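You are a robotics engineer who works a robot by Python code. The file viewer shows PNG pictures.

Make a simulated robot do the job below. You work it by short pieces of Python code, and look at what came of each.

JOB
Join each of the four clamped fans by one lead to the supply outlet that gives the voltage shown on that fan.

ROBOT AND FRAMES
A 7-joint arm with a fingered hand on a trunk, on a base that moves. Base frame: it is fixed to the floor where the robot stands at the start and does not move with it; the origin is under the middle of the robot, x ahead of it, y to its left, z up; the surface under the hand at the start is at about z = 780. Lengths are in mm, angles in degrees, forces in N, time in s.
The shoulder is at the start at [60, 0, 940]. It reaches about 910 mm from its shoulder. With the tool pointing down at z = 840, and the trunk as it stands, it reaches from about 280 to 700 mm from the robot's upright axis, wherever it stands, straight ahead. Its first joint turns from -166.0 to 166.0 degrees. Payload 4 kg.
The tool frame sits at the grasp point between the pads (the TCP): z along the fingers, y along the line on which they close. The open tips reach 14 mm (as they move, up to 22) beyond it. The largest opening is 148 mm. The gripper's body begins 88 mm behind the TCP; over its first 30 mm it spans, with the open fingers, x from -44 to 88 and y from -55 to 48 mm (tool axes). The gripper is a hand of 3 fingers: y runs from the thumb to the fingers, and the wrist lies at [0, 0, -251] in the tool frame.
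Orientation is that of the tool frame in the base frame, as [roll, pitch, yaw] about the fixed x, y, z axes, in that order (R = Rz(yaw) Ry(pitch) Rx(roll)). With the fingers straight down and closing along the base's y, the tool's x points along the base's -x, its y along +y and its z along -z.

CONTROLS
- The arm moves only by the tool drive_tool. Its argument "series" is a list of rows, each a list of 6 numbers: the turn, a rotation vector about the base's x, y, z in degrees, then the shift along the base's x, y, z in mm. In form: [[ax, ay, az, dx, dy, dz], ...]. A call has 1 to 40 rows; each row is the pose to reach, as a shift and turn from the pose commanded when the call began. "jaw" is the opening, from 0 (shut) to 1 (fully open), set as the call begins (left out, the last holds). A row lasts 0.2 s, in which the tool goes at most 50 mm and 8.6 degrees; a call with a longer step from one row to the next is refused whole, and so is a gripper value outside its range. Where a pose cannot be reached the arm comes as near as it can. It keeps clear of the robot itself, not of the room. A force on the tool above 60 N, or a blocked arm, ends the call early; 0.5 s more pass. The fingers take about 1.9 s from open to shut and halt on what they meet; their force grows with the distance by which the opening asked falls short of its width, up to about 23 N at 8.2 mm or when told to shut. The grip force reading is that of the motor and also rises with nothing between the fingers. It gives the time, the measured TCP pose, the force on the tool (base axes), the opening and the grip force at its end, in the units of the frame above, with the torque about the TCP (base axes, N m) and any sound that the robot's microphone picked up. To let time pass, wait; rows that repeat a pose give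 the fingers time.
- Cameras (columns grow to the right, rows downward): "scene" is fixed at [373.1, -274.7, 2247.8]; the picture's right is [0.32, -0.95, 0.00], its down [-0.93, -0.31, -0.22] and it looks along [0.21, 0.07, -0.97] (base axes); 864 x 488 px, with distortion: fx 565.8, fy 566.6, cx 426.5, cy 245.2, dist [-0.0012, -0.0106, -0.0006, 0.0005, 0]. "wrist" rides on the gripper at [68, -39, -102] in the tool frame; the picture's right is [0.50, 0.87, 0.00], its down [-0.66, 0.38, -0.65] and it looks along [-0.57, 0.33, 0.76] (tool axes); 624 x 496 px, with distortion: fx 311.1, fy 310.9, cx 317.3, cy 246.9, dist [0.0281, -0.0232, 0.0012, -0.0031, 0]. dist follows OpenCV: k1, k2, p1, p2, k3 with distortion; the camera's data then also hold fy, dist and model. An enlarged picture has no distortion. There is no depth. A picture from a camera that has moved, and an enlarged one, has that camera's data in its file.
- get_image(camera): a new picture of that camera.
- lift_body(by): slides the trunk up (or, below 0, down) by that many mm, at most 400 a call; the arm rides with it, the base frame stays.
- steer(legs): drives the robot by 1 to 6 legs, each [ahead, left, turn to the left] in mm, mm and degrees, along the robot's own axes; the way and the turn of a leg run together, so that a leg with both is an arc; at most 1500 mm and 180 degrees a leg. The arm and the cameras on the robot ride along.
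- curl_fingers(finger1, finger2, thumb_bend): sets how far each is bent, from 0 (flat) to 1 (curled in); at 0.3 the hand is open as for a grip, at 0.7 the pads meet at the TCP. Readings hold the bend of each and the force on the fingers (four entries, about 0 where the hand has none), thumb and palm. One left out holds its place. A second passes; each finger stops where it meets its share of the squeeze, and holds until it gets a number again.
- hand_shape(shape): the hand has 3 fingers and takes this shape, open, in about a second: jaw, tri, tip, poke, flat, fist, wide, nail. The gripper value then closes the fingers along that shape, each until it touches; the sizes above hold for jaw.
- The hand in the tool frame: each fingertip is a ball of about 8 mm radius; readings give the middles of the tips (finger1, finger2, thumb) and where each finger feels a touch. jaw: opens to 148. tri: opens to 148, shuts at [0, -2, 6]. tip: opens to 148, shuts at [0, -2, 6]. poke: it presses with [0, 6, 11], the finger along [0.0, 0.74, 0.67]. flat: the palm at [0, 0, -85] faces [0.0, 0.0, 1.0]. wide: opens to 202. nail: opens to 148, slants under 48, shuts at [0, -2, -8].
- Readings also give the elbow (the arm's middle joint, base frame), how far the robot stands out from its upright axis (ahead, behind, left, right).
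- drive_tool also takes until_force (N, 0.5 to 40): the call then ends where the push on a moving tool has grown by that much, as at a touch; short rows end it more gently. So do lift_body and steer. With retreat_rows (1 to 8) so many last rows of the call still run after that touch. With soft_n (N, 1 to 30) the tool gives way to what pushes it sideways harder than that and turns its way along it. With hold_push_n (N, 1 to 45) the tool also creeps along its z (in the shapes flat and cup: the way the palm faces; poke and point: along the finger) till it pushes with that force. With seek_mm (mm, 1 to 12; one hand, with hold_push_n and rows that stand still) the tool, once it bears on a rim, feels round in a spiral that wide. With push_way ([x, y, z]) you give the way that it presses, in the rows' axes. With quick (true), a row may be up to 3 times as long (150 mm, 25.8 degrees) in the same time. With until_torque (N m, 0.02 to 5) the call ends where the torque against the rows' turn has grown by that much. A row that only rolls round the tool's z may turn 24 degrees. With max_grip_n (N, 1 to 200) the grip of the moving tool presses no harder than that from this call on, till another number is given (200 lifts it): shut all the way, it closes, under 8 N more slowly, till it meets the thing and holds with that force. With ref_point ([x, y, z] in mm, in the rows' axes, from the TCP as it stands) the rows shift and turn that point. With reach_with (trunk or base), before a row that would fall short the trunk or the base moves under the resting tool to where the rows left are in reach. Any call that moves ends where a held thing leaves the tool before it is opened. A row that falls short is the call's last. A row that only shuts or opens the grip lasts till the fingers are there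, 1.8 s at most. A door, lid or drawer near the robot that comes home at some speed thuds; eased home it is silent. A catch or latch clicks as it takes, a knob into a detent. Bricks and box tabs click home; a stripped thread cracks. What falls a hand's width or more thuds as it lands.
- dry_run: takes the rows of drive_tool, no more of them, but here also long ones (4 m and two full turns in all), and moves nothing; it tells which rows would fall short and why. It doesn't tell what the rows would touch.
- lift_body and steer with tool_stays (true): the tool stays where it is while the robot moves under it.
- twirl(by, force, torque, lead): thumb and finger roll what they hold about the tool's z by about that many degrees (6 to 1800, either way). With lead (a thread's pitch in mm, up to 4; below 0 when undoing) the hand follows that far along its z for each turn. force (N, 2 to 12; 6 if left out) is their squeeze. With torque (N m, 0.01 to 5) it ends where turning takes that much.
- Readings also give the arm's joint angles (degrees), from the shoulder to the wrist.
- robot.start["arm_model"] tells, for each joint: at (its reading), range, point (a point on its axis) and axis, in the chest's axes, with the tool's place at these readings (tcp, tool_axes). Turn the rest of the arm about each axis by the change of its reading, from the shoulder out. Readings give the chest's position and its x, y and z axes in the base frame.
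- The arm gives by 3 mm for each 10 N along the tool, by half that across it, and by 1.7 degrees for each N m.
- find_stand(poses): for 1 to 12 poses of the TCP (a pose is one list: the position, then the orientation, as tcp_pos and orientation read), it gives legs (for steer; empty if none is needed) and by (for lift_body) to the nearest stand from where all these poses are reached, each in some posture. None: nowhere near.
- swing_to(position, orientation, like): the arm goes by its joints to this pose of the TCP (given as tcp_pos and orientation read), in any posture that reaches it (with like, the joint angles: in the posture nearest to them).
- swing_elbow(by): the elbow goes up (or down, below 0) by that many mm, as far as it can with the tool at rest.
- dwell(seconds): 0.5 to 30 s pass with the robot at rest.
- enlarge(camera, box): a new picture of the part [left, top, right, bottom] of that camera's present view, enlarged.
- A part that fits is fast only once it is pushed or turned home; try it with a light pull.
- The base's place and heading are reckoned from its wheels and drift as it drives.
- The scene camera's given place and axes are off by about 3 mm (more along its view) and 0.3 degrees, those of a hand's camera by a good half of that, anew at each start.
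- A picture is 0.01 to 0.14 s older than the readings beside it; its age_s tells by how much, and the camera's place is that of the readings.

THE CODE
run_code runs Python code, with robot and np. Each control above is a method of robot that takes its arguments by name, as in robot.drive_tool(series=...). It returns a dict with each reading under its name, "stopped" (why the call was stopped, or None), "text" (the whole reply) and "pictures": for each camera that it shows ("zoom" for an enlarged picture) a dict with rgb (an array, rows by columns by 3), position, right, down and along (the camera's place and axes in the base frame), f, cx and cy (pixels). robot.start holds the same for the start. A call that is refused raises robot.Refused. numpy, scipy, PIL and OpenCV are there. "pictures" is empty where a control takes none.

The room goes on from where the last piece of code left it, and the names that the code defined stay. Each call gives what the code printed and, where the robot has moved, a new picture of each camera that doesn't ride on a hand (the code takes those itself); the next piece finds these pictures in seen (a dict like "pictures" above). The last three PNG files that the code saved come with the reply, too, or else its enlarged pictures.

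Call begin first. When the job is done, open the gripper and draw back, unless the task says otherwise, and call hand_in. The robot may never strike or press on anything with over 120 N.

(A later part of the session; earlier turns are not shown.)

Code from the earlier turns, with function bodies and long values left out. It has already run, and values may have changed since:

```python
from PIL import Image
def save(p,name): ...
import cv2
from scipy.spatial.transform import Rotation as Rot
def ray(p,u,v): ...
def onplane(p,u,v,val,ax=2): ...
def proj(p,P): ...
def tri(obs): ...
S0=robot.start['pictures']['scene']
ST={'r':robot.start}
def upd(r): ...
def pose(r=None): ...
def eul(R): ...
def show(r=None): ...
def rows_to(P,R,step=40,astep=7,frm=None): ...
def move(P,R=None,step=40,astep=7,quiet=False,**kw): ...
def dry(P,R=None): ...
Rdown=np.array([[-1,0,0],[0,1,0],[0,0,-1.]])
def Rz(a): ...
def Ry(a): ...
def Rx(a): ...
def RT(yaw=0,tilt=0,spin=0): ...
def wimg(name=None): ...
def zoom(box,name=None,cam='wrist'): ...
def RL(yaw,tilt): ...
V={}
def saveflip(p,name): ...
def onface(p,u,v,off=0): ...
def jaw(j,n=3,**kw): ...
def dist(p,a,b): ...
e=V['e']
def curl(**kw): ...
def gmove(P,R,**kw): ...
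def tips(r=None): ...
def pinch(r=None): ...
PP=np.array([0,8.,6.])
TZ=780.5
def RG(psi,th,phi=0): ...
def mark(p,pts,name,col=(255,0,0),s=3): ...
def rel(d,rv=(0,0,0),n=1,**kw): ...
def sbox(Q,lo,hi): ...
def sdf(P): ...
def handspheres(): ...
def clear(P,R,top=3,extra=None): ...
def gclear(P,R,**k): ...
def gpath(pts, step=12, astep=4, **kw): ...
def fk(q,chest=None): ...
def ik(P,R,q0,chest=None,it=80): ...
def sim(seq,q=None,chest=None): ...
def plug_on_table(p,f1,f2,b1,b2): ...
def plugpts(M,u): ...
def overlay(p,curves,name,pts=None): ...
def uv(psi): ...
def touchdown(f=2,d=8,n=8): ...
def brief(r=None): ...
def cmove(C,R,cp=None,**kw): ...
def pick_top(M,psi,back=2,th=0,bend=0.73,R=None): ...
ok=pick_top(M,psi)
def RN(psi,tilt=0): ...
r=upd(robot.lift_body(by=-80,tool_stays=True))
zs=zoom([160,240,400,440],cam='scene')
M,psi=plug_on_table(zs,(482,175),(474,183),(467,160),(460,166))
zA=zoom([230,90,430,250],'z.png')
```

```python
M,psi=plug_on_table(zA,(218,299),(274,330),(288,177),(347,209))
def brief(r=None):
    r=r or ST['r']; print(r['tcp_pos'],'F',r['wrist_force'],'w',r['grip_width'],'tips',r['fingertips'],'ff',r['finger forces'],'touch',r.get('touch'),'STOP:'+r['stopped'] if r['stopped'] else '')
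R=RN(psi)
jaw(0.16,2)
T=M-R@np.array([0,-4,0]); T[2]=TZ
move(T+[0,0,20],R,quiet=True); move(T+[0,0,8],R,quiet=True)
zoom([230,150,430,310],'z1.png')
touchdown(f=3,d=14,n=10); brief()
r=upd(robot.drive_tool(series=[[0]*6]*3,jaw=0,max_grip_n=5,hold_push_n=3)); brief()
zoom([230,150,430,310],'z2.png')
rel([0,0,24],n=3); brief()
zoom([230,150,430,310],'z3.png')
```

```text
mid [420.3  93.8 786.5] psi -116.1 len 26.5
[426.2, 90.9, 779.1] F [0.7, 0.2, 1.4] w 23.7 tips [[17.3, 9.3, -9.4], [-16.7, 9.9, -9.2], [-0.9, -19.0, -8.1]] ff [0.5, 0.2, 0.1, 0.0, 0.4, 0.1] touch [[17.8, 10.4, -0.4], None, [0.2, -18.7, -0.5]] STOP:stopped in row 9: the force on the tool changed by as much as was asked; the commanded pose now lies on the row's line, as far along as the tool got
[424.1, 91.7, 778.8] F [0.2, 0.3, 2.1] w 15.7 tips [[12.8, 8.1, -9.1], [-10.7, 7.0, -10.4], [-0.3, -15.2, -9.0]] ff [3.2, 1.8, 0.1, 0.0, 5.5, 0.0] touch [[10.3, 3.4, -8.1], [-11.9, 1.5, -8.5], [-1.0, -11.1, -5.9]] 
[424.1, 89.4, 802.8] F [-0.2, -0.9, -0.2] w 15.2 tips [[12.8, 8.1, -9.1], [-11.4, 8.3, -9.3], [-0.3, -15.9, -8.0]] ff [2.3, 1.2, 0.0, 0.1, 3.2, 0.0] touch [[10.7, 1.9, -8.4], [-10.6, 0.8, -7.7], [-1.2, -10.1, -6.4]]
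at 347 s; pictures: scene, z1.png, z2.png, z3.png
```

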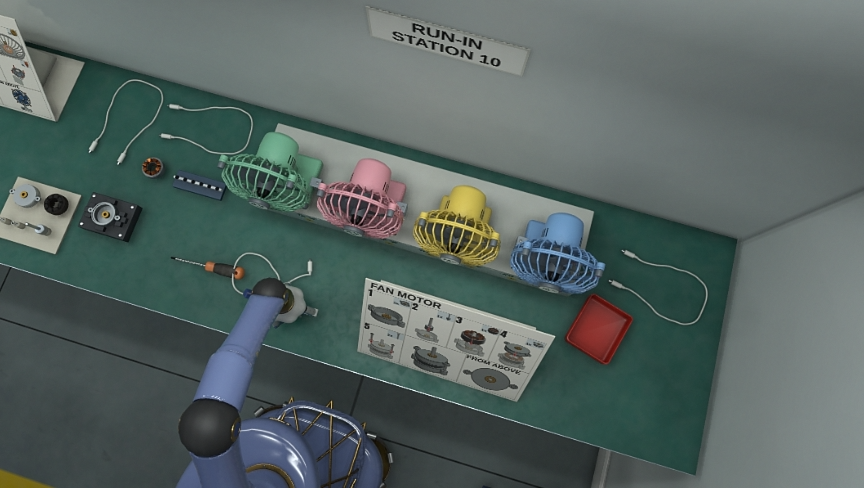

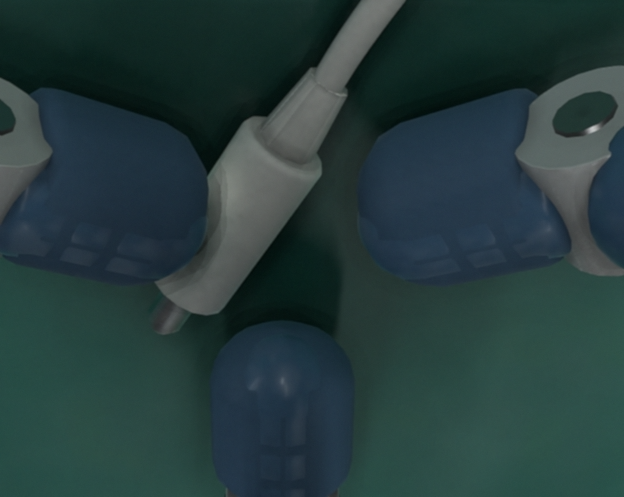

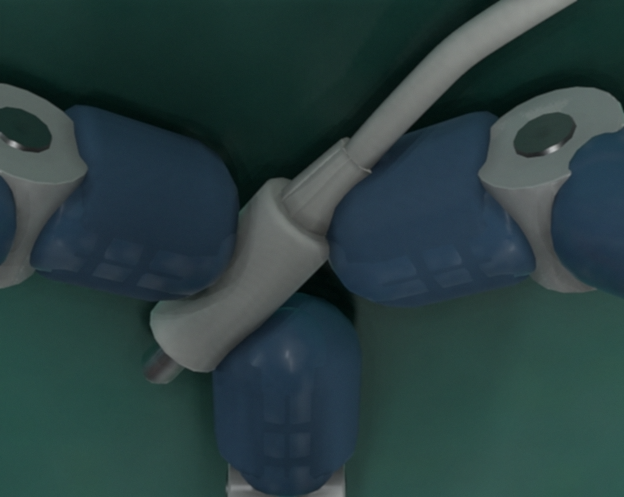

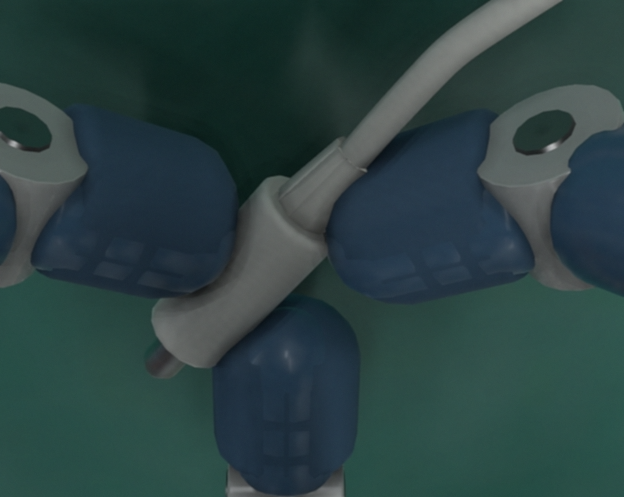

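```python
jaw(0,3,max_grip_n=10); upd(robot.dwell(seconds=1)); brief()
zoom([230,150,430,310],'z3.png')
def path(pts,step=12,astep=4,**kw):
    return gpath([(np.array(P,float)+R@PP,R) for P,R in pts],step,astep,**kw)
if ST['r']['finger forces'][4]>4:
    path([([440,110,950],RN(-116)),([440,110,1080],RN(-150))]); brief()
    zoom([160,200,400,400],'z2.png',cam='scene'); wimg('w.png')
```

```text
[424.2, 89.5, 802.7] F [-0.2, 0.1, 0.2] w 14.0 tips [[11.5, 7.3, -8.9], [-11.1, 7.0, -8.8], [0.4, -15.0, -8.0]] ff [4.8, 3.2, 0.0, 0.0, 6.9, 0.0] touch [[9.1, 1.9, -8.7], [-10.3, 1.4, -7.9], [-0.9, -10.1, -7.1]] 
t 353.8 pos [440.7, 111.3, 1079.6] ori [-179.7, -0.1, 29.6] F [-0.3, -0.3, 0.0] T [-0.01, -0.01, -0.01] w 13.3 gf 6.7 ff [4.8, 3.6, 0.1, 0.0, 7.4, 0.0] stop None
[-17.0, 20.0, -5.2, 70.4, 2.0, 89.5, 72.5]
[440.7, 111.3, 1079.6] F [-0.3, -0.3, 0.0] w 13.3 tips [[11.5, 7.3, -8.9], [-12.9, 7.2, -6.9], [0.4, -15.0, -8.0]] ff [4.8, 3.6, 0.1, 0.0, 7.4, 0.0] touch [[9.0, 2.6, -7.8], [-10.6, 0.0, -7.5], [-1.2, -10.9, -7.0]]
at 355 s; pictures: scene, z3.png, z2.png, w.png
```

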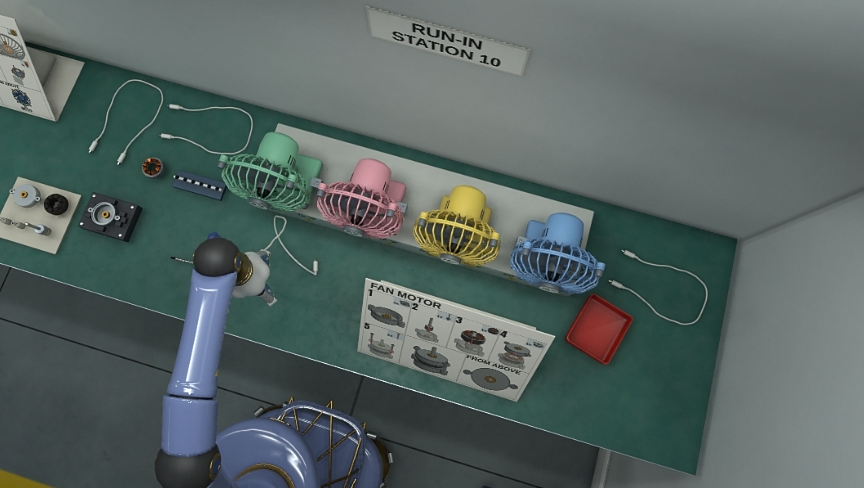

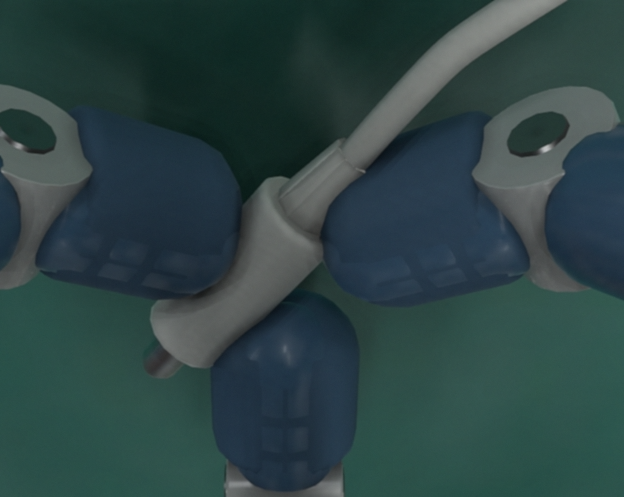

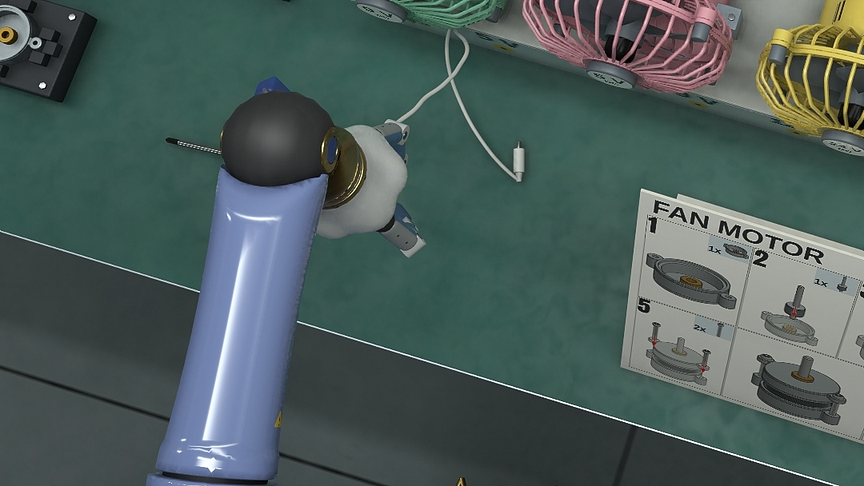

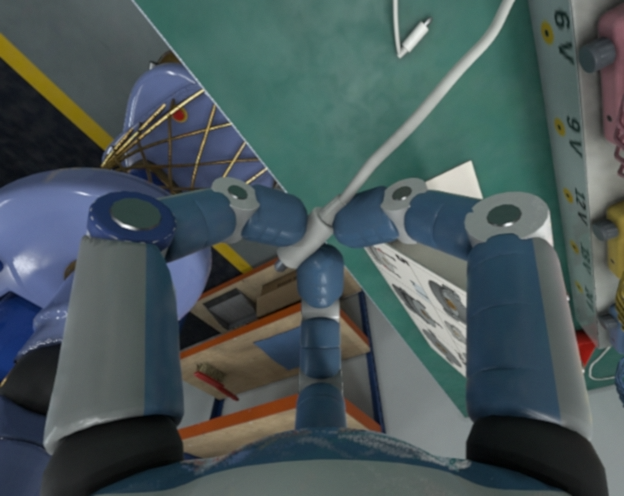

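```python
path([([380,60,980],RN(-175)),([320,35,860],RN(-185)),([266,25,786],RN(-188))],step=10); brief()
zoom([160,240,400,440],'z2.png',cam='scene'); wimg('w.png')
```

```text
t 363.5 pos [266.6, 25.7, 785.6] ori [-180.0, -0.3, -7.9] F [0.4, -0.1, -0.6] T [0.0, 0.01, -0.02] w 14.2 gf 8.2 ff [5.5, 4.1, 0.0, 0.0, 8.7, 0.0] stop None
[-15.0, 13.1, -10.8, 140.9, 5.5, 26.1, 97.5]
[266.6, 25.7, 785.6] F [0.4, -0.1, -0.6] w 14.2 tips [[11.5, 7.3, -8.9], [-11.8, 7.0, -9.0], [0.1, -14.5, -8.6]] ff [5.5, 4.1, 0.0, 0.0, 8.7, 0.0] touch [[9.1, 1.6, -6.8], [-11.1, 1.2, -8.6], [-0.8, -9.0, -7.7]]
at 363 s; pictures: scene, z2.png, w.png
```

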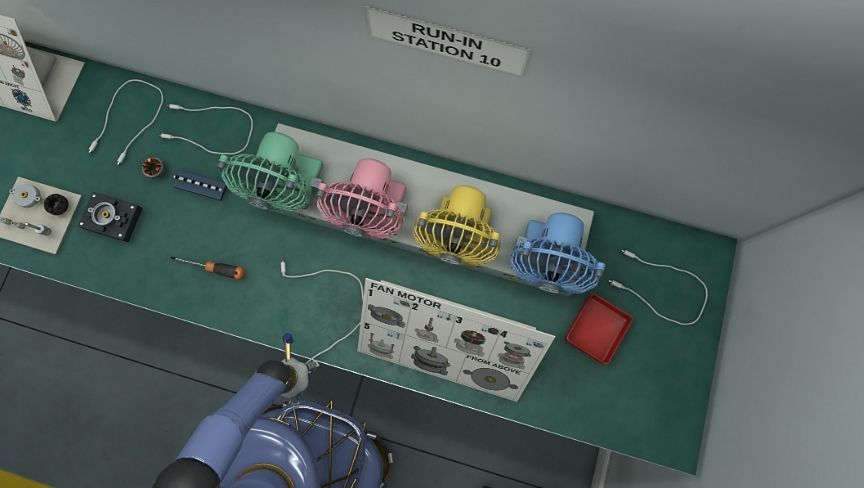

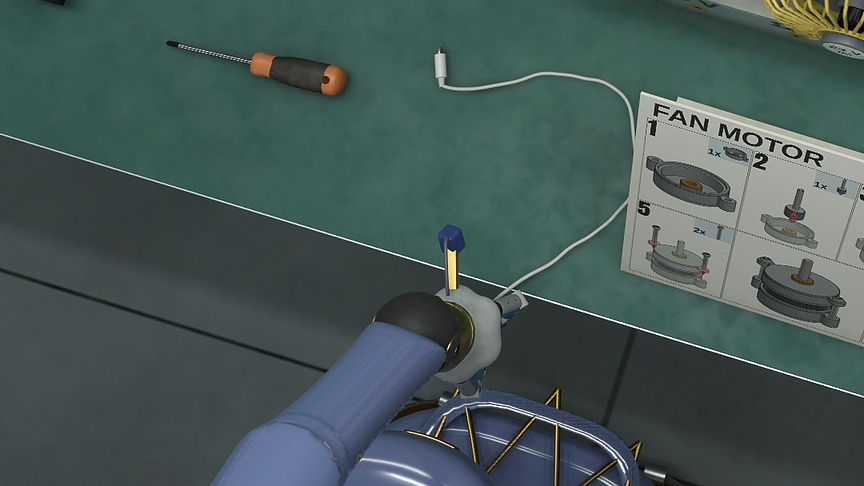

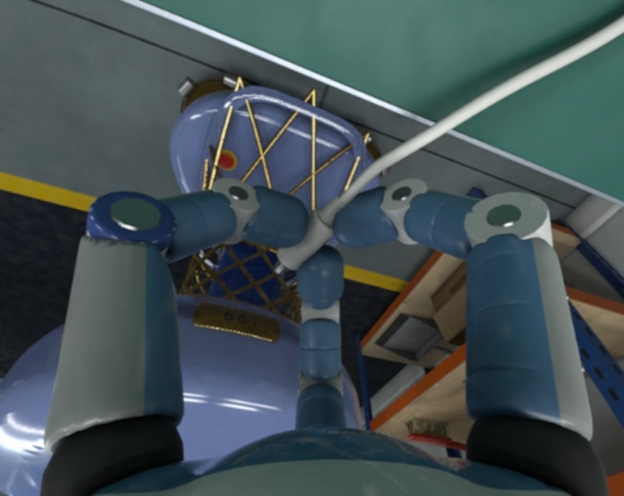

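```python
rel([0,0,-13],n=4)
jaw(0.25,4); brief()
upd(robot.dwell(seconds=1))
wimg('w1.png')
rel([0,0,60],n=4); upd(robot.dwell(seconds=1))
pA=wimg('w.png'); zoom([220,300,380,400],'z2.png',cam='scene')
```

```text
[266.3, 25.2, 773.6] F [1.0, -0.1, 0.7] w 36.9 tips [[23.6, 12.6, -7.9], [-22.9, 12.8, -8.0], [0.2, -28.0, -9.4]] ff [0.0, 0.0, 0.1, 0.0, 0.0, 0.0] touch None
at 371 s; pictures: scene, w1.png, w.png, z2.png
```

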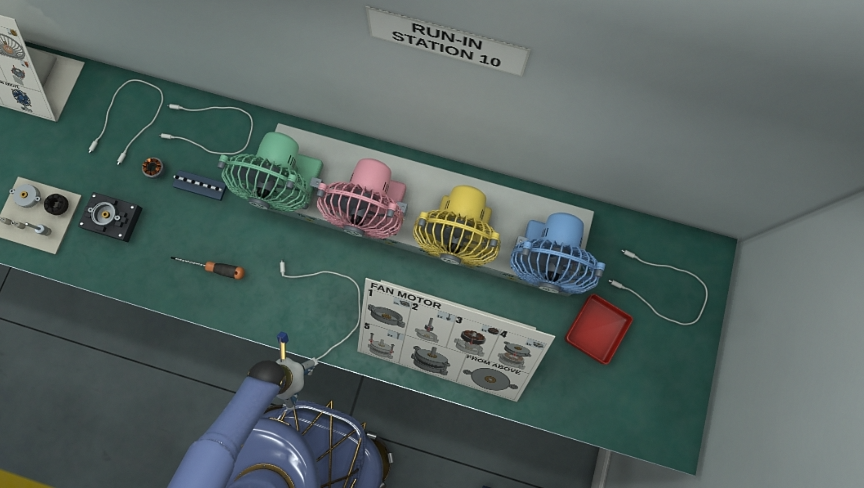

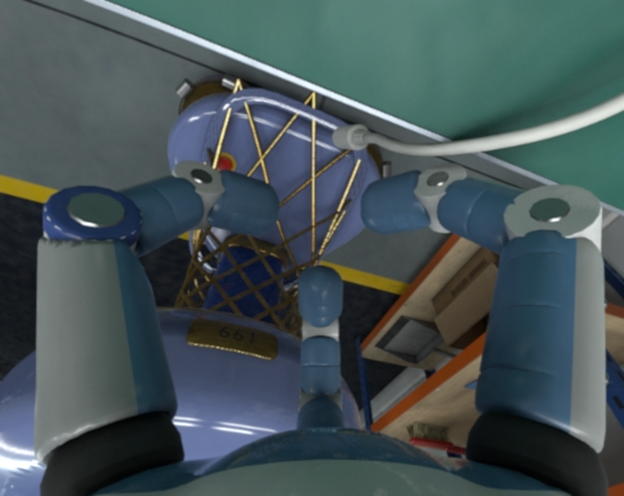

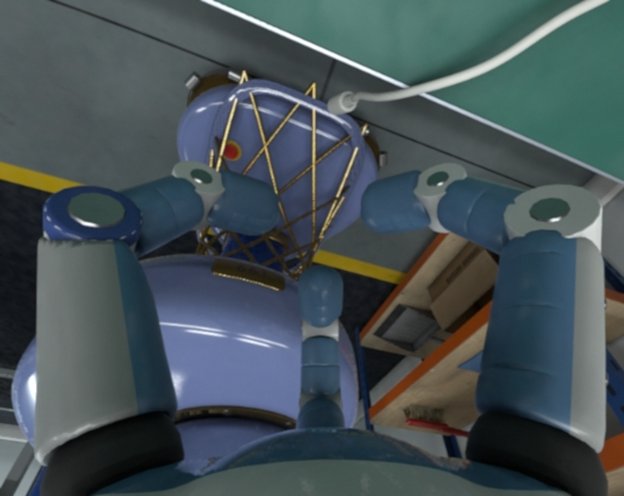

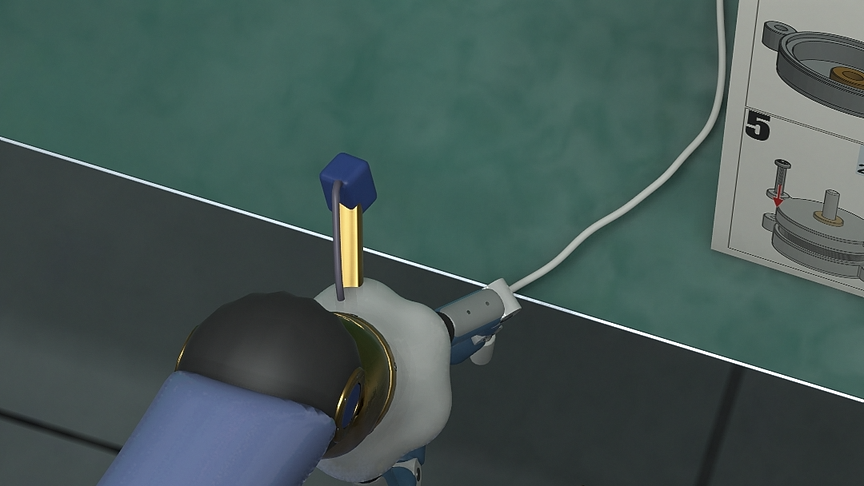

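```python
def RC(psi,th=0,phi=0): return Rz(psi)@Rx(phi)@Ry(-th)@Rz(-150)@Rdown
zA0=zoom([290,60,410,150])
upd(robot.hand_shape(shape='jaw')) if False else None
path([([290,25,850],RN(-188)),([300,25,850],RN(-100)),([300,25,850],RN(-20)),([285,20,830],RC(170))],step=15,astep=7)
upd(robot.hand_shape(shape='jaw')); jaw(0.4,3,max_grip_n=200)
pB=wimg('w.png'); zB=zoom([240,100,420,240],'z1.png'); save(zA0,'z0.png')
```

```text
t 378.0 pos [285.5, 19.6, 828.9] ori [179.6, -0.1, -160.0] F [1.3, -0.3, 0.7] T [0.03, 0.02, -0.01] w 36.9 gf 0.0 ff [0.0, 0.0, 0.0, 0.1, 0.0, 0.0] stop None
[5.1, 8.7, 8.9, 135.1, -1.6, 36.6, -105.0]
at 381 s; pictures: scene, w.png, z1.png, z0.png
```

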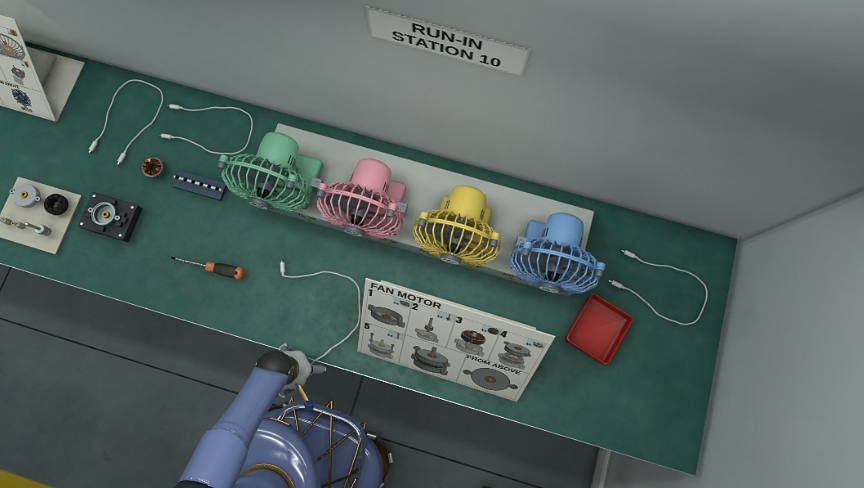

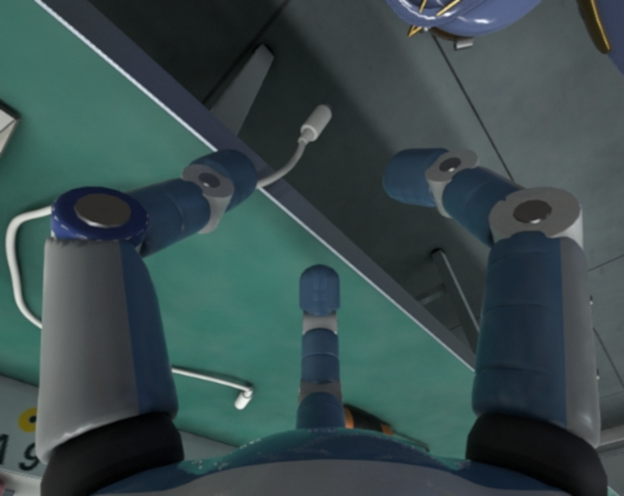

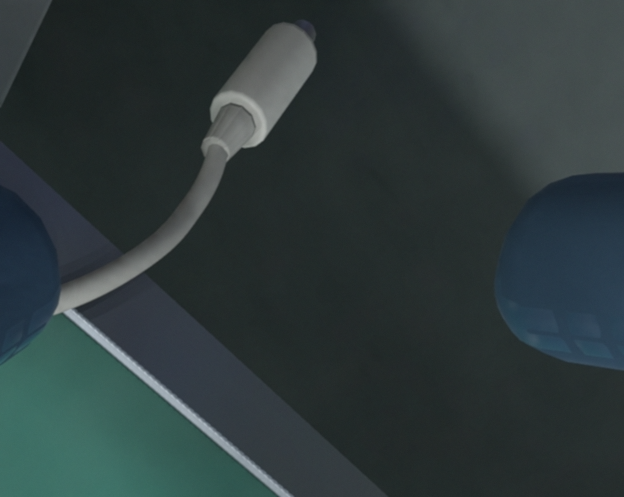

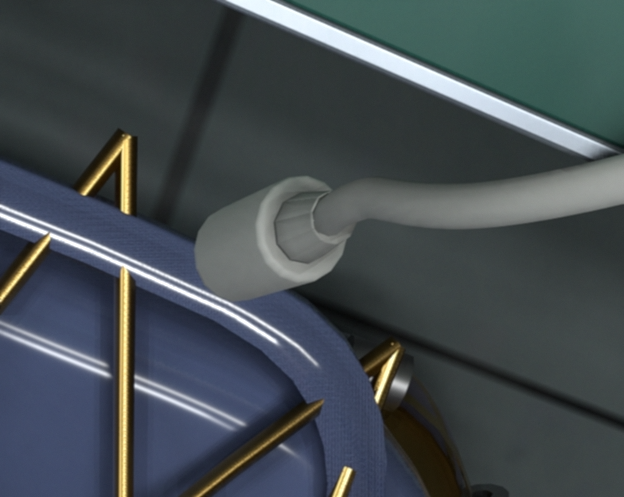

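```python
Bk,e1=tri([(zA0,302,229),(zB,238,120)]); Fr,e2=tri([(zA0,238,251),(zB,290,49)]); Re,e3=tri([(zA0,333,214),(zB,216,149)])
u=(Fr-Re)/np.linalg.norm(Fr-Re); Mh=(Bk+Fr)/2
print(Re,Bk,Fr,e1,e2,e3,np.linalg.norm(Fr-Bk),np.round(u,3).tolist(),np.degrees(np.arccos(-u[2])),np.degrees(np.arctan2(u[1],u[0])))
print('edge',onplane(zB,70,312,TZ),onplane(zB,285,495,TZ),onplane(zA0,230,0,TZ),onplane(zA0,600,150,TZ),'cable at edge',onplane(zB,62,300,TZ+2))
overlay(zB,plugpts(Mh,u),'z1.png'); overlay(zA0,plugpts(Mh,u),'z0.png')
```

```text
[294.2  14.9 735.7] [289.6  15.8 727.4] [278.4  18.2 703.4] [0.9, 0.9] [1.1, 1.1] [1.0, 1.0] 26.56228822773137 [-0.44, 0.092, -0.893] 26.71805161477918 168.23004441744982
edge [316.    7.5 780.5] [314.2  59.3 780.5] [315.9  38.8 780.5] [317.7   4.1 780.5] cable at edge [314.3   4.6 782.5]
at 381 s; pictures: z1.png, z0.png
```

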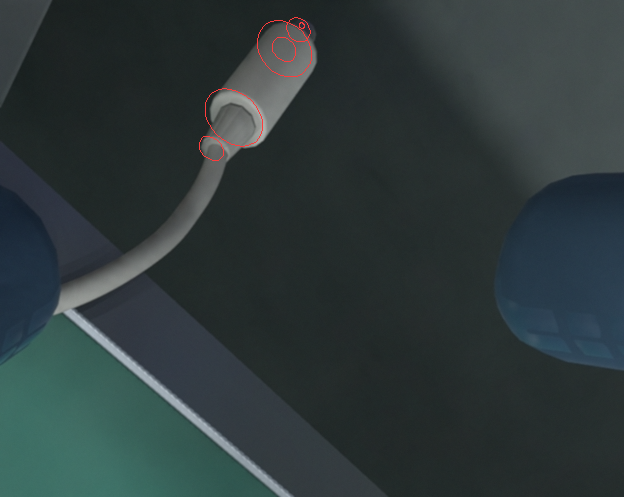

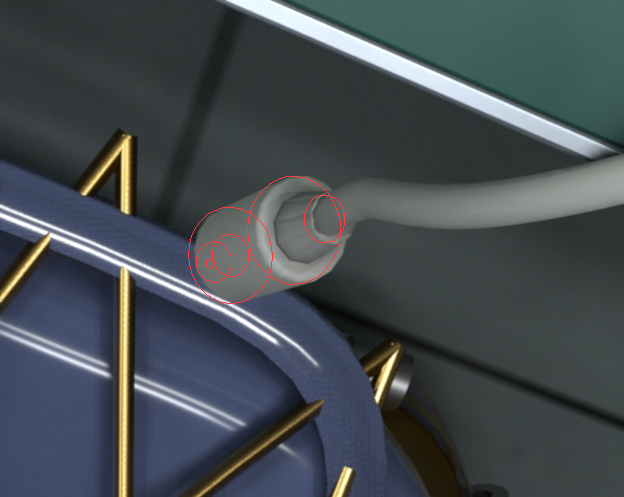

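```python
R=RC(181,-7)
jaw(0.22,3)
move([268,17,810],R,quiet=True)
r=move([270,17,728],R,step=8,until_force=3); brief()
zoom([230,140,430,300],'z0.png')
r=move([280,16.6,727],R,step=2,until_force=2); brief()
z=zoom([230,140,430,300]); overlay(z,plugpts(Mh,u),'z1.png',tips()); print(ST['r']['joint angles'])
```

```text
t 387.2 pos [270.3, 17.7, 728.3] ori [-176.4, 6.0, -148.8] F [0.4, 0.1, 0.5] T [-0.03, -0.02, 0.0] w 32.6 gf 0.0 ff [0.0, 0.0, 0.0, 0.1, 0.0, 0.1] stop None
[270.3, 17.7, 728.3] F [0.4, 0.1, 0.5] w 32.6 tips [[21.2, 11.7, 6.4], [-20.3, 11.5, 5.4], [0.4, -24.4, 5.3]] ff [0.0, 0.0, 0.0, 0.1, 0.0, 0.1] touch None 
t 388.6 pos [281.8, 17.3, 726.3] ori [-176.4, 6.0, -148.8] F [0.7, 0.0, -0.6] T [-0.01, 0.03, -0.02] w 32.6 gf 0.0 ff [0.0, 0.0, 0.1, 0.0, 0.1, 0.0] stop None
[281.8, 17.3, 726.3] F [0.7, 0.0, -0.6] w 32.6 tips [[21.2, 11.7, 6.4], [-20.3, 11.5, 5.4], [0.4, -24.4, 5.3]] ff [0.0, 0.0, 0.1, 0.0, 0.1, 0.0] touch None 
[-2.1, 23.9, 1.6, 144.3, -12.1, 4.9, -105.5]
at 389 s; pictures: scene, z0.png, z1.png
```

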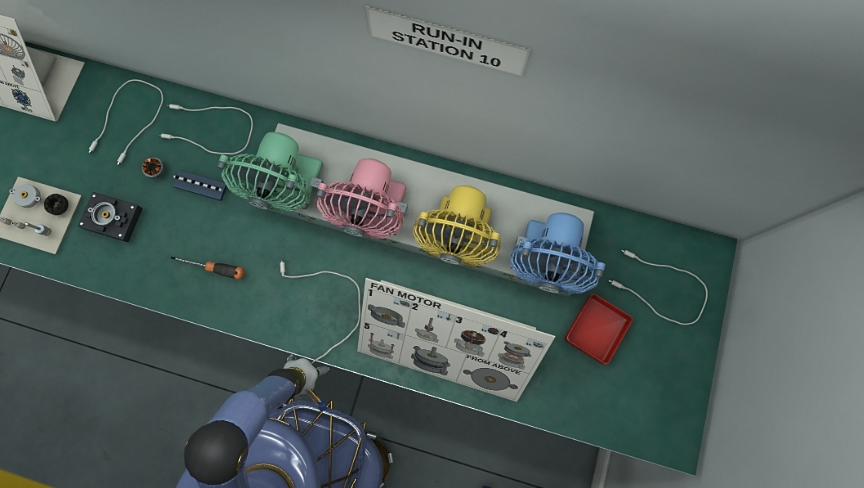

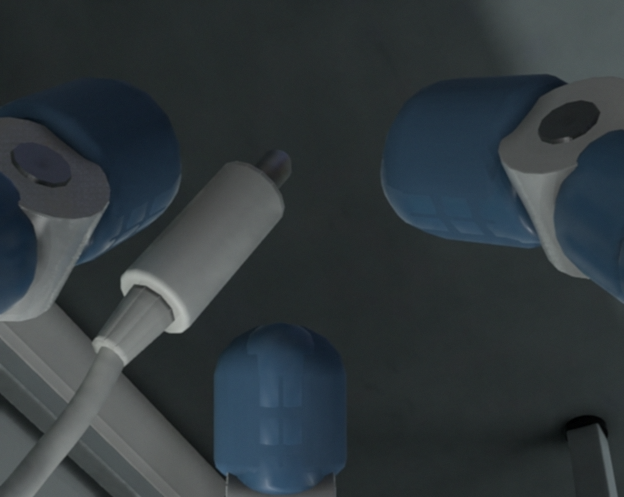

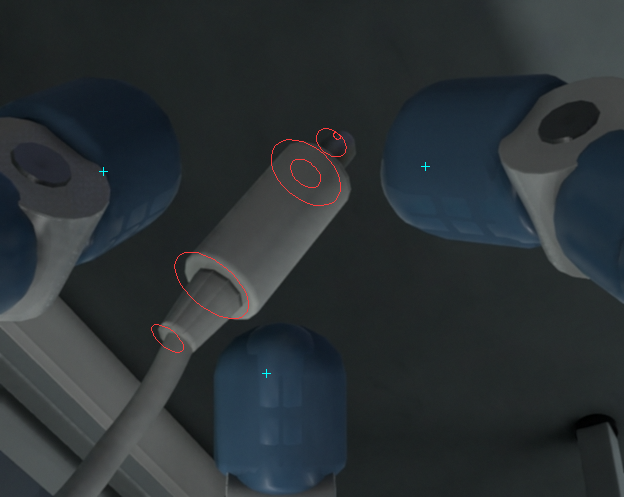

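```python
jaw(0,3,max_grip_n=10); upd(robot.dwell(seconds=0.7)); brief()
z=zoom([230,140,430,300],'z1.png')
```

```text
[281.6, 17.2, 726.3] F [0.2, -0.9, 0.5] w 8.2 tips [[5.8, 2.9, 4.9], [-11.7, 8.3, 5.2], [0.1, -10.2, 5.4]] ff [6.0, 9.7, 0.0, 0.0, 8.9, 0.0] touch [[0.8, 1.2, 7.0], [-8.8, 3.7, 6.5], [-1.2, -6.4, 6.1]]
at 391 s; pictures: scene, z1.png
```

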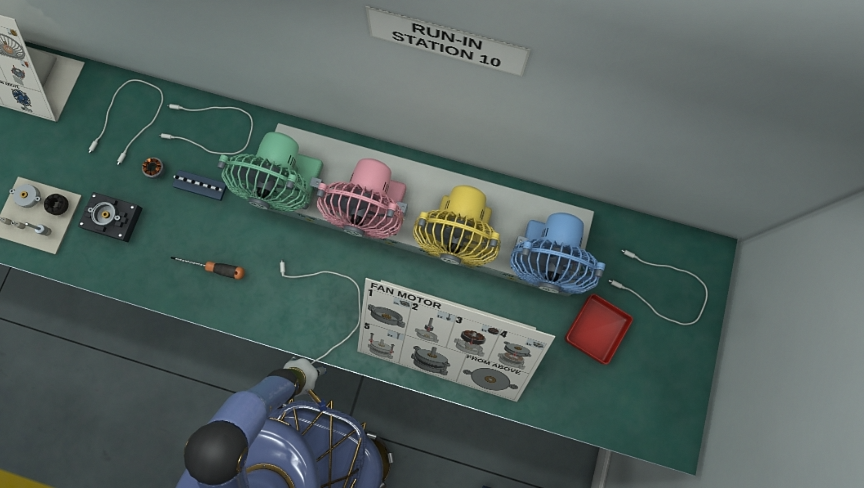

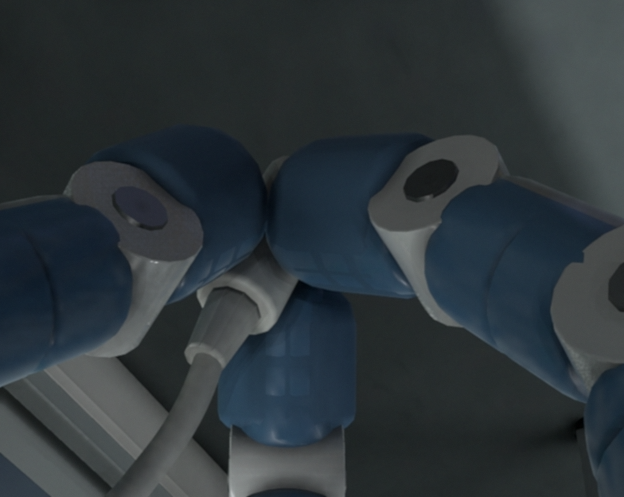

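```python
jaw(0,3,max_grip_n=18); upd(robot.dwell(seconds=0.7)); brief()
z=zoom([230,140,430,300],'z1.png')
move([272,17,770],pose()[1],step=8); move([290,17,860],RC(181,0),step=12); brief()
def simT(seq,q=None,chest=None): return sim([(np.array(P,float)+R@PP,R) for P,R in seq],q,chest)
simT([([400,80,900],RC(90,10)),([480,120,900],RC(20,30)),([560,140,870],RC(1.4,60)),([625,140,812],RC(1.4,65))])
```

```text
[281.5, 17.2, 726.3] F [0.0, -0.3, 0.8] w 9.2 tips [[4.7, 1.6, 4.2], [-11.7, 8.3, 5.2], [0.4, -10.2, 4.8]] ff [10.5, 18.5, 0.1, 0.0, 14.9, 0.1] touch [[0.2, 0.8, 7.4], [-8.8, 4.2, 5.6], [-3.0, -5.5, 4.7]] 
t 394.4 pos [271.6, 17.1, 770.3] ori [-176.4, 6.0, -148.8] F [0.0, -0.3, -0.7] T [-0.03, 0.04, 0.0] w 9.2 gf 17.6 ff [10.0, 19.2, 0.1, 0.1, 15.3, 0.0] stop None
t 396.4 pos [289.5, 17.3, 859.2] ori [-179.9, 0.0, -149.1] F [0.4, -0.3, -0.8] T [0.04, 0.01, -0.02] w 8.6 gf 18.0 ff [9.3, 20.2, 0.0, 0.1, 16.1, 0.0] stop None
[289.5, 17.3, 859.2] F [0.4, -0.3, -0.8] w 8.6 tips [[4.1, 3.2, 4.3], [-11.5, 7.3, 6.5], [0.4, -10.2, 4.8]] ff [9.3, 20.2, 0.0, 0.1, 16.1, 0.0] touch [[-0.9, 0.2, 6.7], [-8.9, 2.8, 6.8], [-3.7, -7.1, 5.0]] 
[406.9  85.  894.8] q [ -1.5  17.3   4.1 107.6  10.7  54.6 -30.8] err 0.0 elbow [ 115.5    6.4 1301.9] minclear (83, 'table', 'fing')
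[488.4 115.7 896.8] q [-18.4  15.5  -8.  116.6  20.   19.3  34. ] err 0.0 elbow [ 100.7   35.  1306.1] minclear (112, 'cage', 'fing')
[567.4 133.2 870.5] q [-20.6  30.4  -0.2 121.5  29.9 -34.1  44.4] err 0.0 elbow [ 169.6   71.1 1263.3] minclear (65, 'cage', 'fing')
[632.3 133.2 813.1] q [-17.2  46.6   0.8 108.6  22.9 -41.8  49.1] err 0.0 elbow [ 238.    80.5 1196.2] minclear (14, 'table', 'fing')
at 397 s; pictures: scene, z1.png
```

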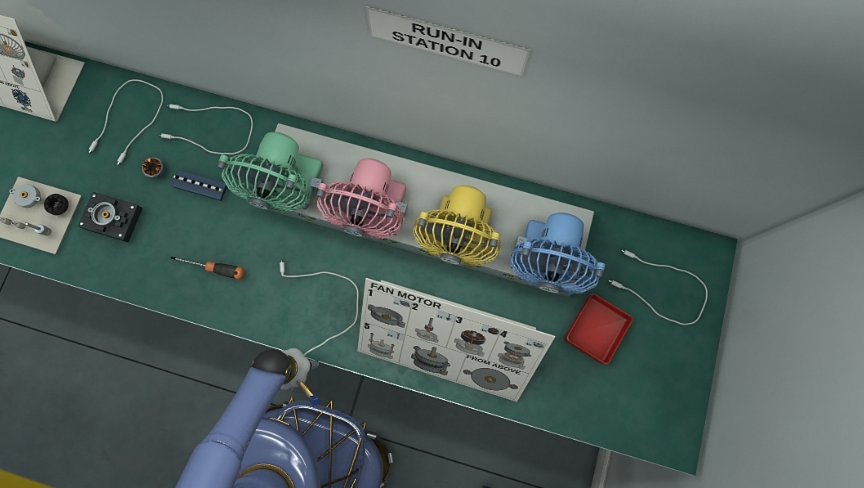

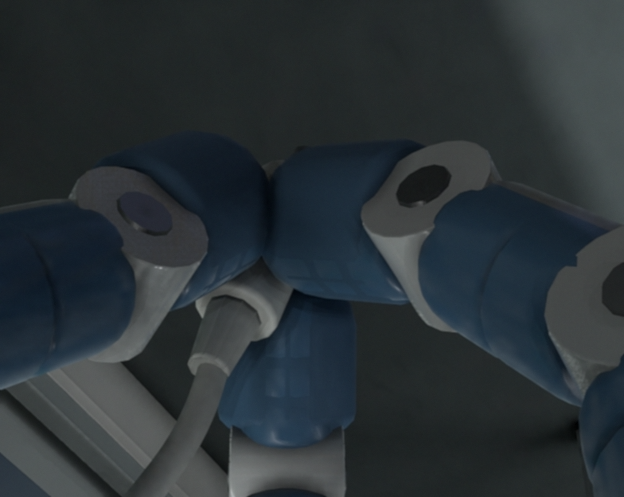

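```python
path([([400,80,900],RC(90,10)),([480,120,900],RC(20,30)),([540,140,880],RC(1.4,62))],step=12,astep=5); brief()
def szoom(P,w=144,name=None):
    u,v=proj(S0,P)[0]; h=w*488/864
    return zoom([round(u-w/2),round(v-h/2),round(u+w/2),round(v+h/2)],name,cam='scene')
p,R=pose()
zs1=szoom(p,120,'z0.png'); pw=wimg('w.png'); zH=zoom([265,165,385,265],'z1.png'); P1=pose()
```

```text
t 405.8 pos [540.9, 143.4, 878.5] ori [137.0, -49.7, 52.0] F [-0.6, -0.6, -0.1] T [0.02, 0.02, 0.03] w 8.8 gf 16.9 ff [6.2, 18.6, 0.0, 0.0, 17.7, 0.1] stop None
[-19.6, 28.1, 2.7, 125.6, 31.2, -38.5, 43.5]
[540.9, 143.4, 878.5] F [-0.6, -0.6, -0.1] w 8.8 tips [[3.7, 1.6, 3.4], [-12.4, 8.6, 5.9], [-0.1, -10.8, 3.1]] ff [6.2, 18.6, 0.0, 0.0, 17.7, 0.1] touch [[-0.8, -0.1, 6.7], [-10.1, 2.8, 6.3], [-2.8, -6.2, 5.2]]
at 406 s; pictures: scene, z0.png, w.png, z1.png
```

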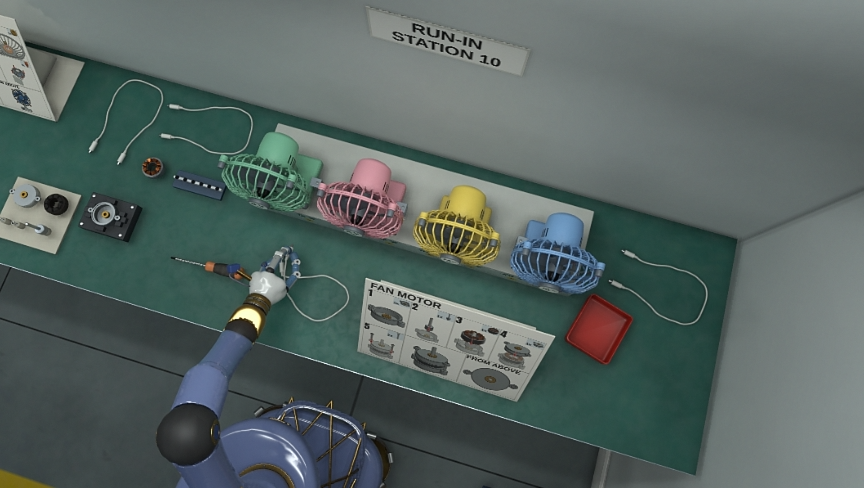

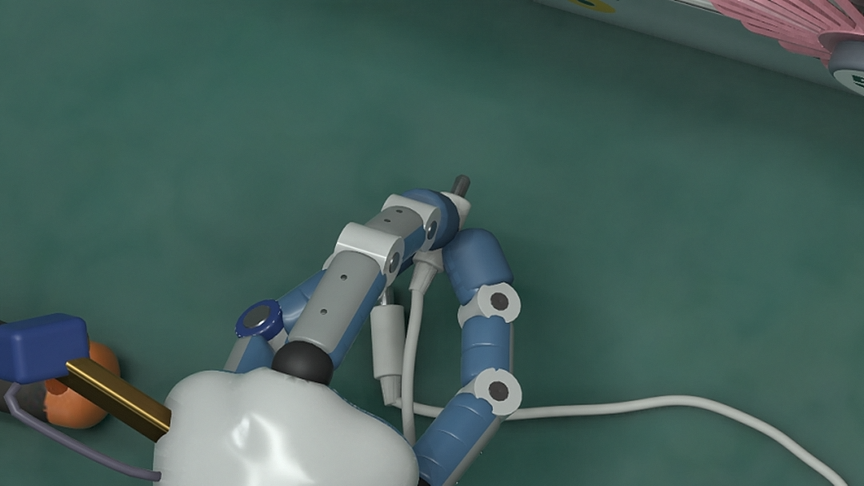

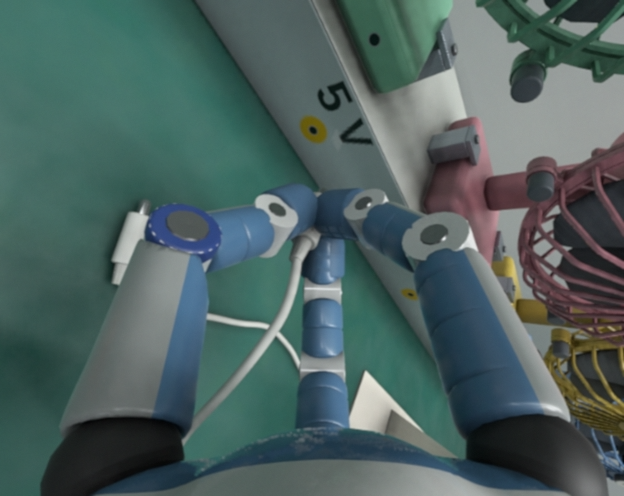

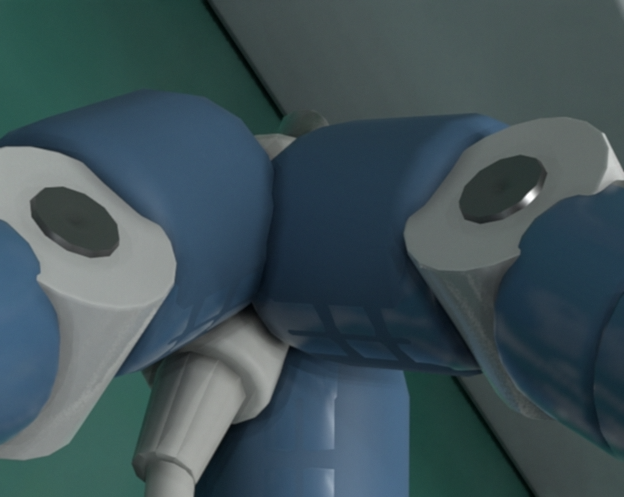

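```python
p,R=P1
Tp,e1=tri([(zs1,462,182),(zH,303,133)]); Re,e2=tri([(zs1,419,287),(zH,165,468)]); Bk,e3=tri([(zs1,428,261),(zH,211,376)])
print(e1,e2,e3,'len',np.linalg.norm(Tp-Re),np.linalg.norm(Tp-Bk))
for X in (Tp,Bk,Re): print(X,R.T@(X-p))
u=(Tp-Re)/np.linalg.norm(Tp-Re); print(np.round(u,3).tolist(),np.round(R.T@u,3).tolist())
overlay(zs1,[],'z0.png',np.vstack([tips(),p]))
print(tips())
```

```text
[1.0, 1.0] [1.2, 1.2] [1.2, 1.2] len 41.04565999759058 31.517832509377214
[565.1 142.6 869. ] [ 2.   2.7 25.8]
[534.2 141.7 875.2] [-6.  -1.7 -4.3]
[524.7 141.2 875.7] [ -9.7  -3.5 -13. ]
[0.986, 0.035, -0.164] [0.285, 0.15, 0.947]
[[545.8 144.  880.4]
 [543.4 129.8 870. ]
 [540.8 152.7 872.2]]
at 406 s; pictures: z0.png
```

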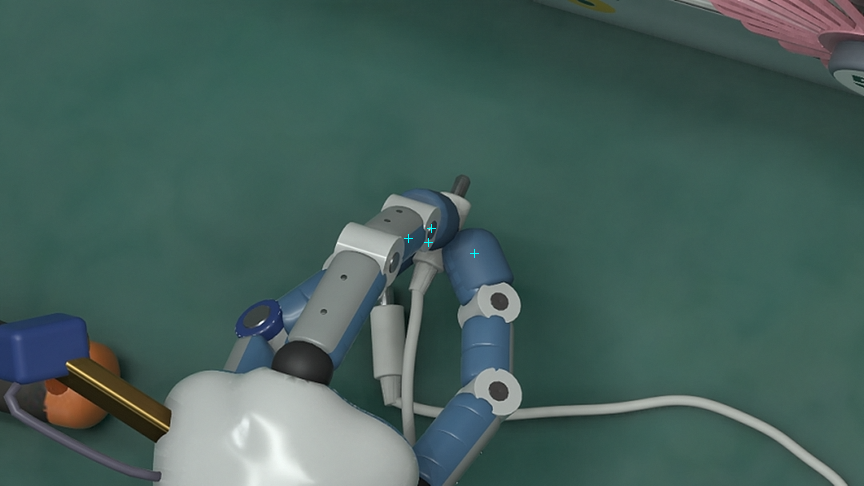

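```python
def wzoom(P,w=100,p=None):
    p=p or wimg(); u,v=proj(p,P)[0]; h=w*496/624
    u=np.clip(u,w/2,624-w/2); v=np.clip(v,h/2,496-h/2)
    return zoom([round(u-w/2),round(v-h/2),round(u+w/2),round(v+h/2)])
def ring(z):
    a=z['rgb'].astype(float); m=((a[...,0]>a[...,2]*1.8+12)&(a[...,1]>a[...,2]*1.5+8)&(a[...,0]>a[...,1]*0.95)).astype(np.uint8)
    m=cv2.morphologyEx(m,cv2.MORPH_OPEN,np.ones((3,3)))
    cs,hier=cv2.findContours(m,cv2.RETR_CCOMP,cv2.CHAIN_APPROX_NONE)
    holes=[c for c,h in zip(cs,hier[0]) if h[3]>=0 and len(c)>25] if hier is not None else []
    if not holes: return None
    c=max(holes,key=cv2.contourArea); el=cv2.fitEllipse(c); return el
def align(ut,az,pitch,Rref):
    # smallest turn of Rref that brings tool vector ut to the wanted direction
    w=np.array([np.cos(np.radians(az))*np.cos(np.radians(pitch)),np.sin(np.radians(az))*np.cos(np.radians(pitch)),-np.sin(np.radians(pitch))])
    a=Rref@ut; ax=np.cross(a,w); s=np.linalg.norm(ax)
    return Rot.from_rotvec(ax/s*np.arctan2(s,a@w)).as_matrix()@Rref
UT=R.T@u; TIP=np.array([2,2.4,28.3])
RI=align(UT,1.4,2,RC(1.4,68)); print(RI[:,2])
H=np.array([651.5,140.7,808.6]); obs=[]; ims=[]
for d in [(-70,0,50),(-45,-25,20),(-25,-18,8),(-60,-50,30)]:
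    move(H+d-RI@TIP,RI,step=15,quiet=True)
    z=wzoom(H); el=ring(z); print(el); ims.append(z['rgb'])
    if el: obs.append((z,*el[0]))
Image.fromarray(np.vstack([np.hstack(ims[:2]),np.hstack(ims[2:])])).save('h.png')
print(tri(obs)); brief()
```

```text
[ 0.9  0.  -0.4]
((340.2356262207031, 251.43995666503906), (56.26999282836914, 73.15159606933594), 129.0381317138672)
((349.0085144042969, 259.29571533203125), (76.05030059814453, 94.14321899414062), 137.4985809326172)
((337.26007080078125, 247.86280822753906), (80.75579833984375, 99.9878921508789), 128.53428649902344)
((337.23040771484375, 248.53793334960938), (76.1527099609375, 100.96964263916016), 149.56727600097656)
(array([652.5, 139. , 810.5]), [0.7, 0.6, 0.7, 0.4])
[564.0, 92.2, 845.7] F [-0.1, 0.0, -1.2] w 8.8 tips [[2.7, 3.4, 3.4], [-12.4, 8.6, 5.9], [-0.1, -10.0, 4.2]] ff [5.1, 19.5, 0.0, 0.0, 18.6, 0.1] touch [[-1.4, 0.3, 6.1], [-10.2, 3.2, 4.6], [-3.0, -5.4, 4.0]]
at 410 s; pictures: scene, h.png
```

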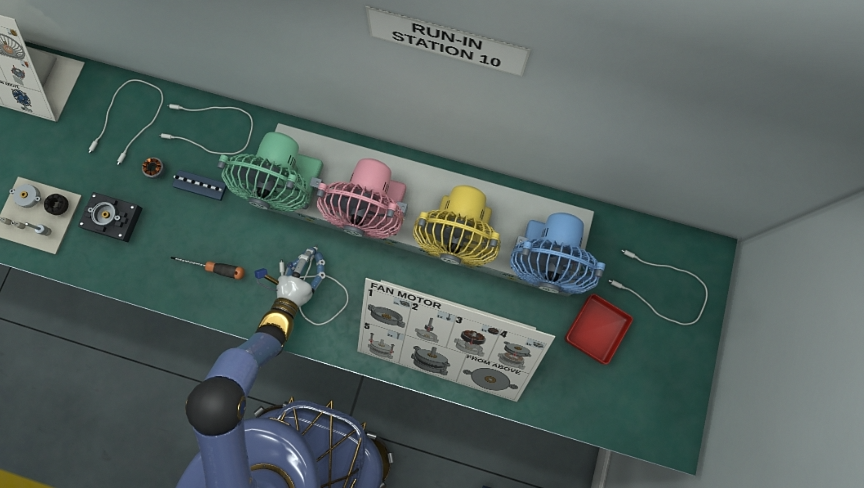

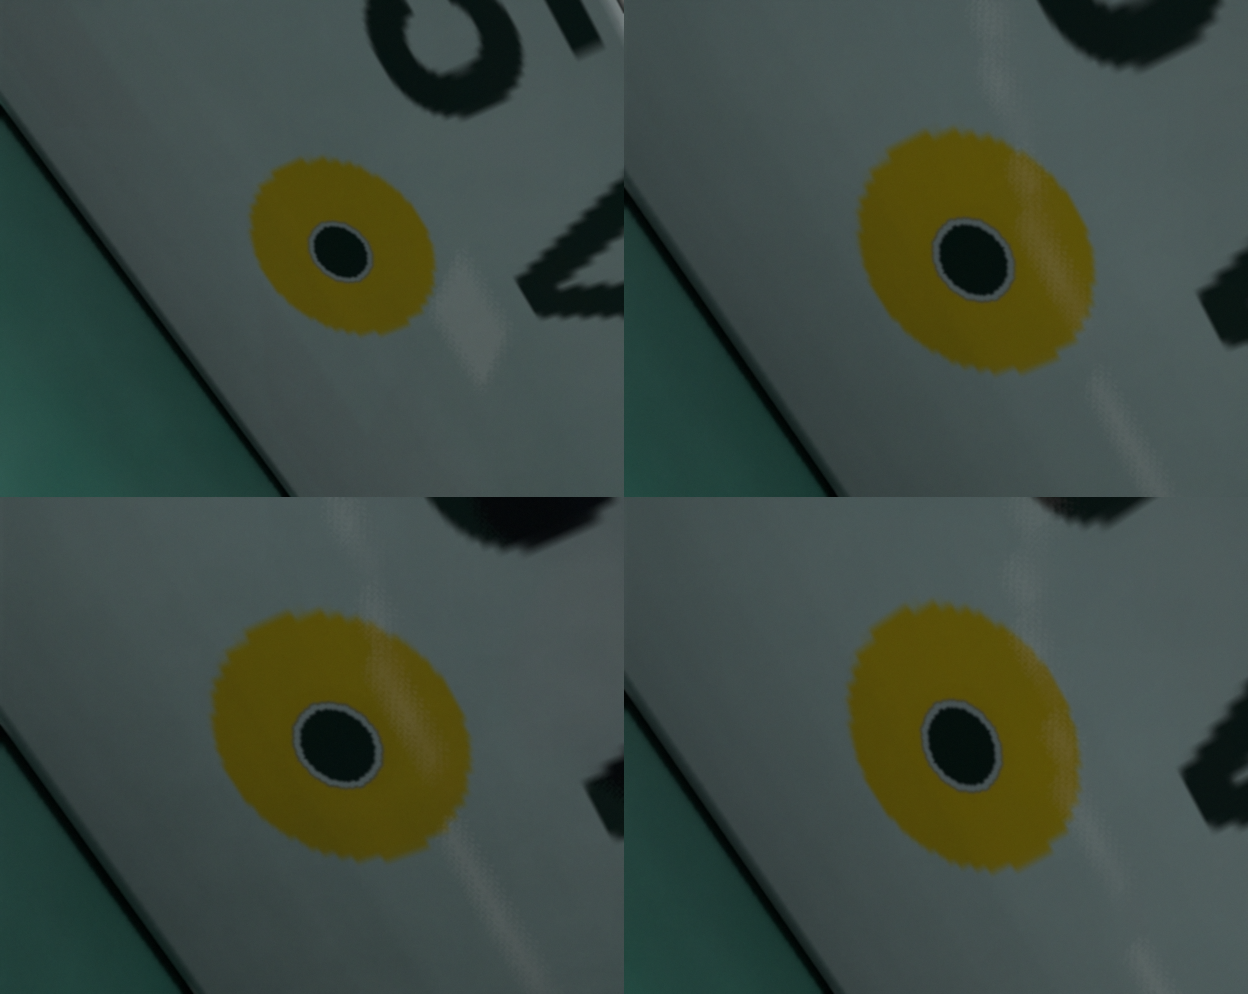

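```python
H=np.array([652.5,139,810.5])
def goto(P,R,tol=0.7,**kw):
    move(P,R,quiet=True,**kw)
    for i in range(2):
        if np.linalg.norm(pose()[0]-P)>tol*1.6 and not ST['r']['stopped']: move(P,R,quiet=True,**kw)
goto(H+[-45,0,6]-RI@TIP,RI,step=12); brief()
zs1=szoom(pose()[0],120,'z0.png'); zH=zoom([265,165,385,265],'z1.png'); P1=pose()
```

```text
[579.2, 140.3, 822.6] F [-0.4, 1.2, -0.8] w 9.4 tips [[3.4, 2.0, 4.4], [-12.4, 8.6, 5.9], [-0.1, -10.0, 4.2]] ff [4.4, 19.6, 0.0, 0.0, 18.7, 0.1] touch [[-2.5, 1.0, 5.7], [-10.8, 3.8, 5.1], [-3.6, -5.8, 5.2]]
at 413 s; pictures: scene, z0.png, z1.png
```

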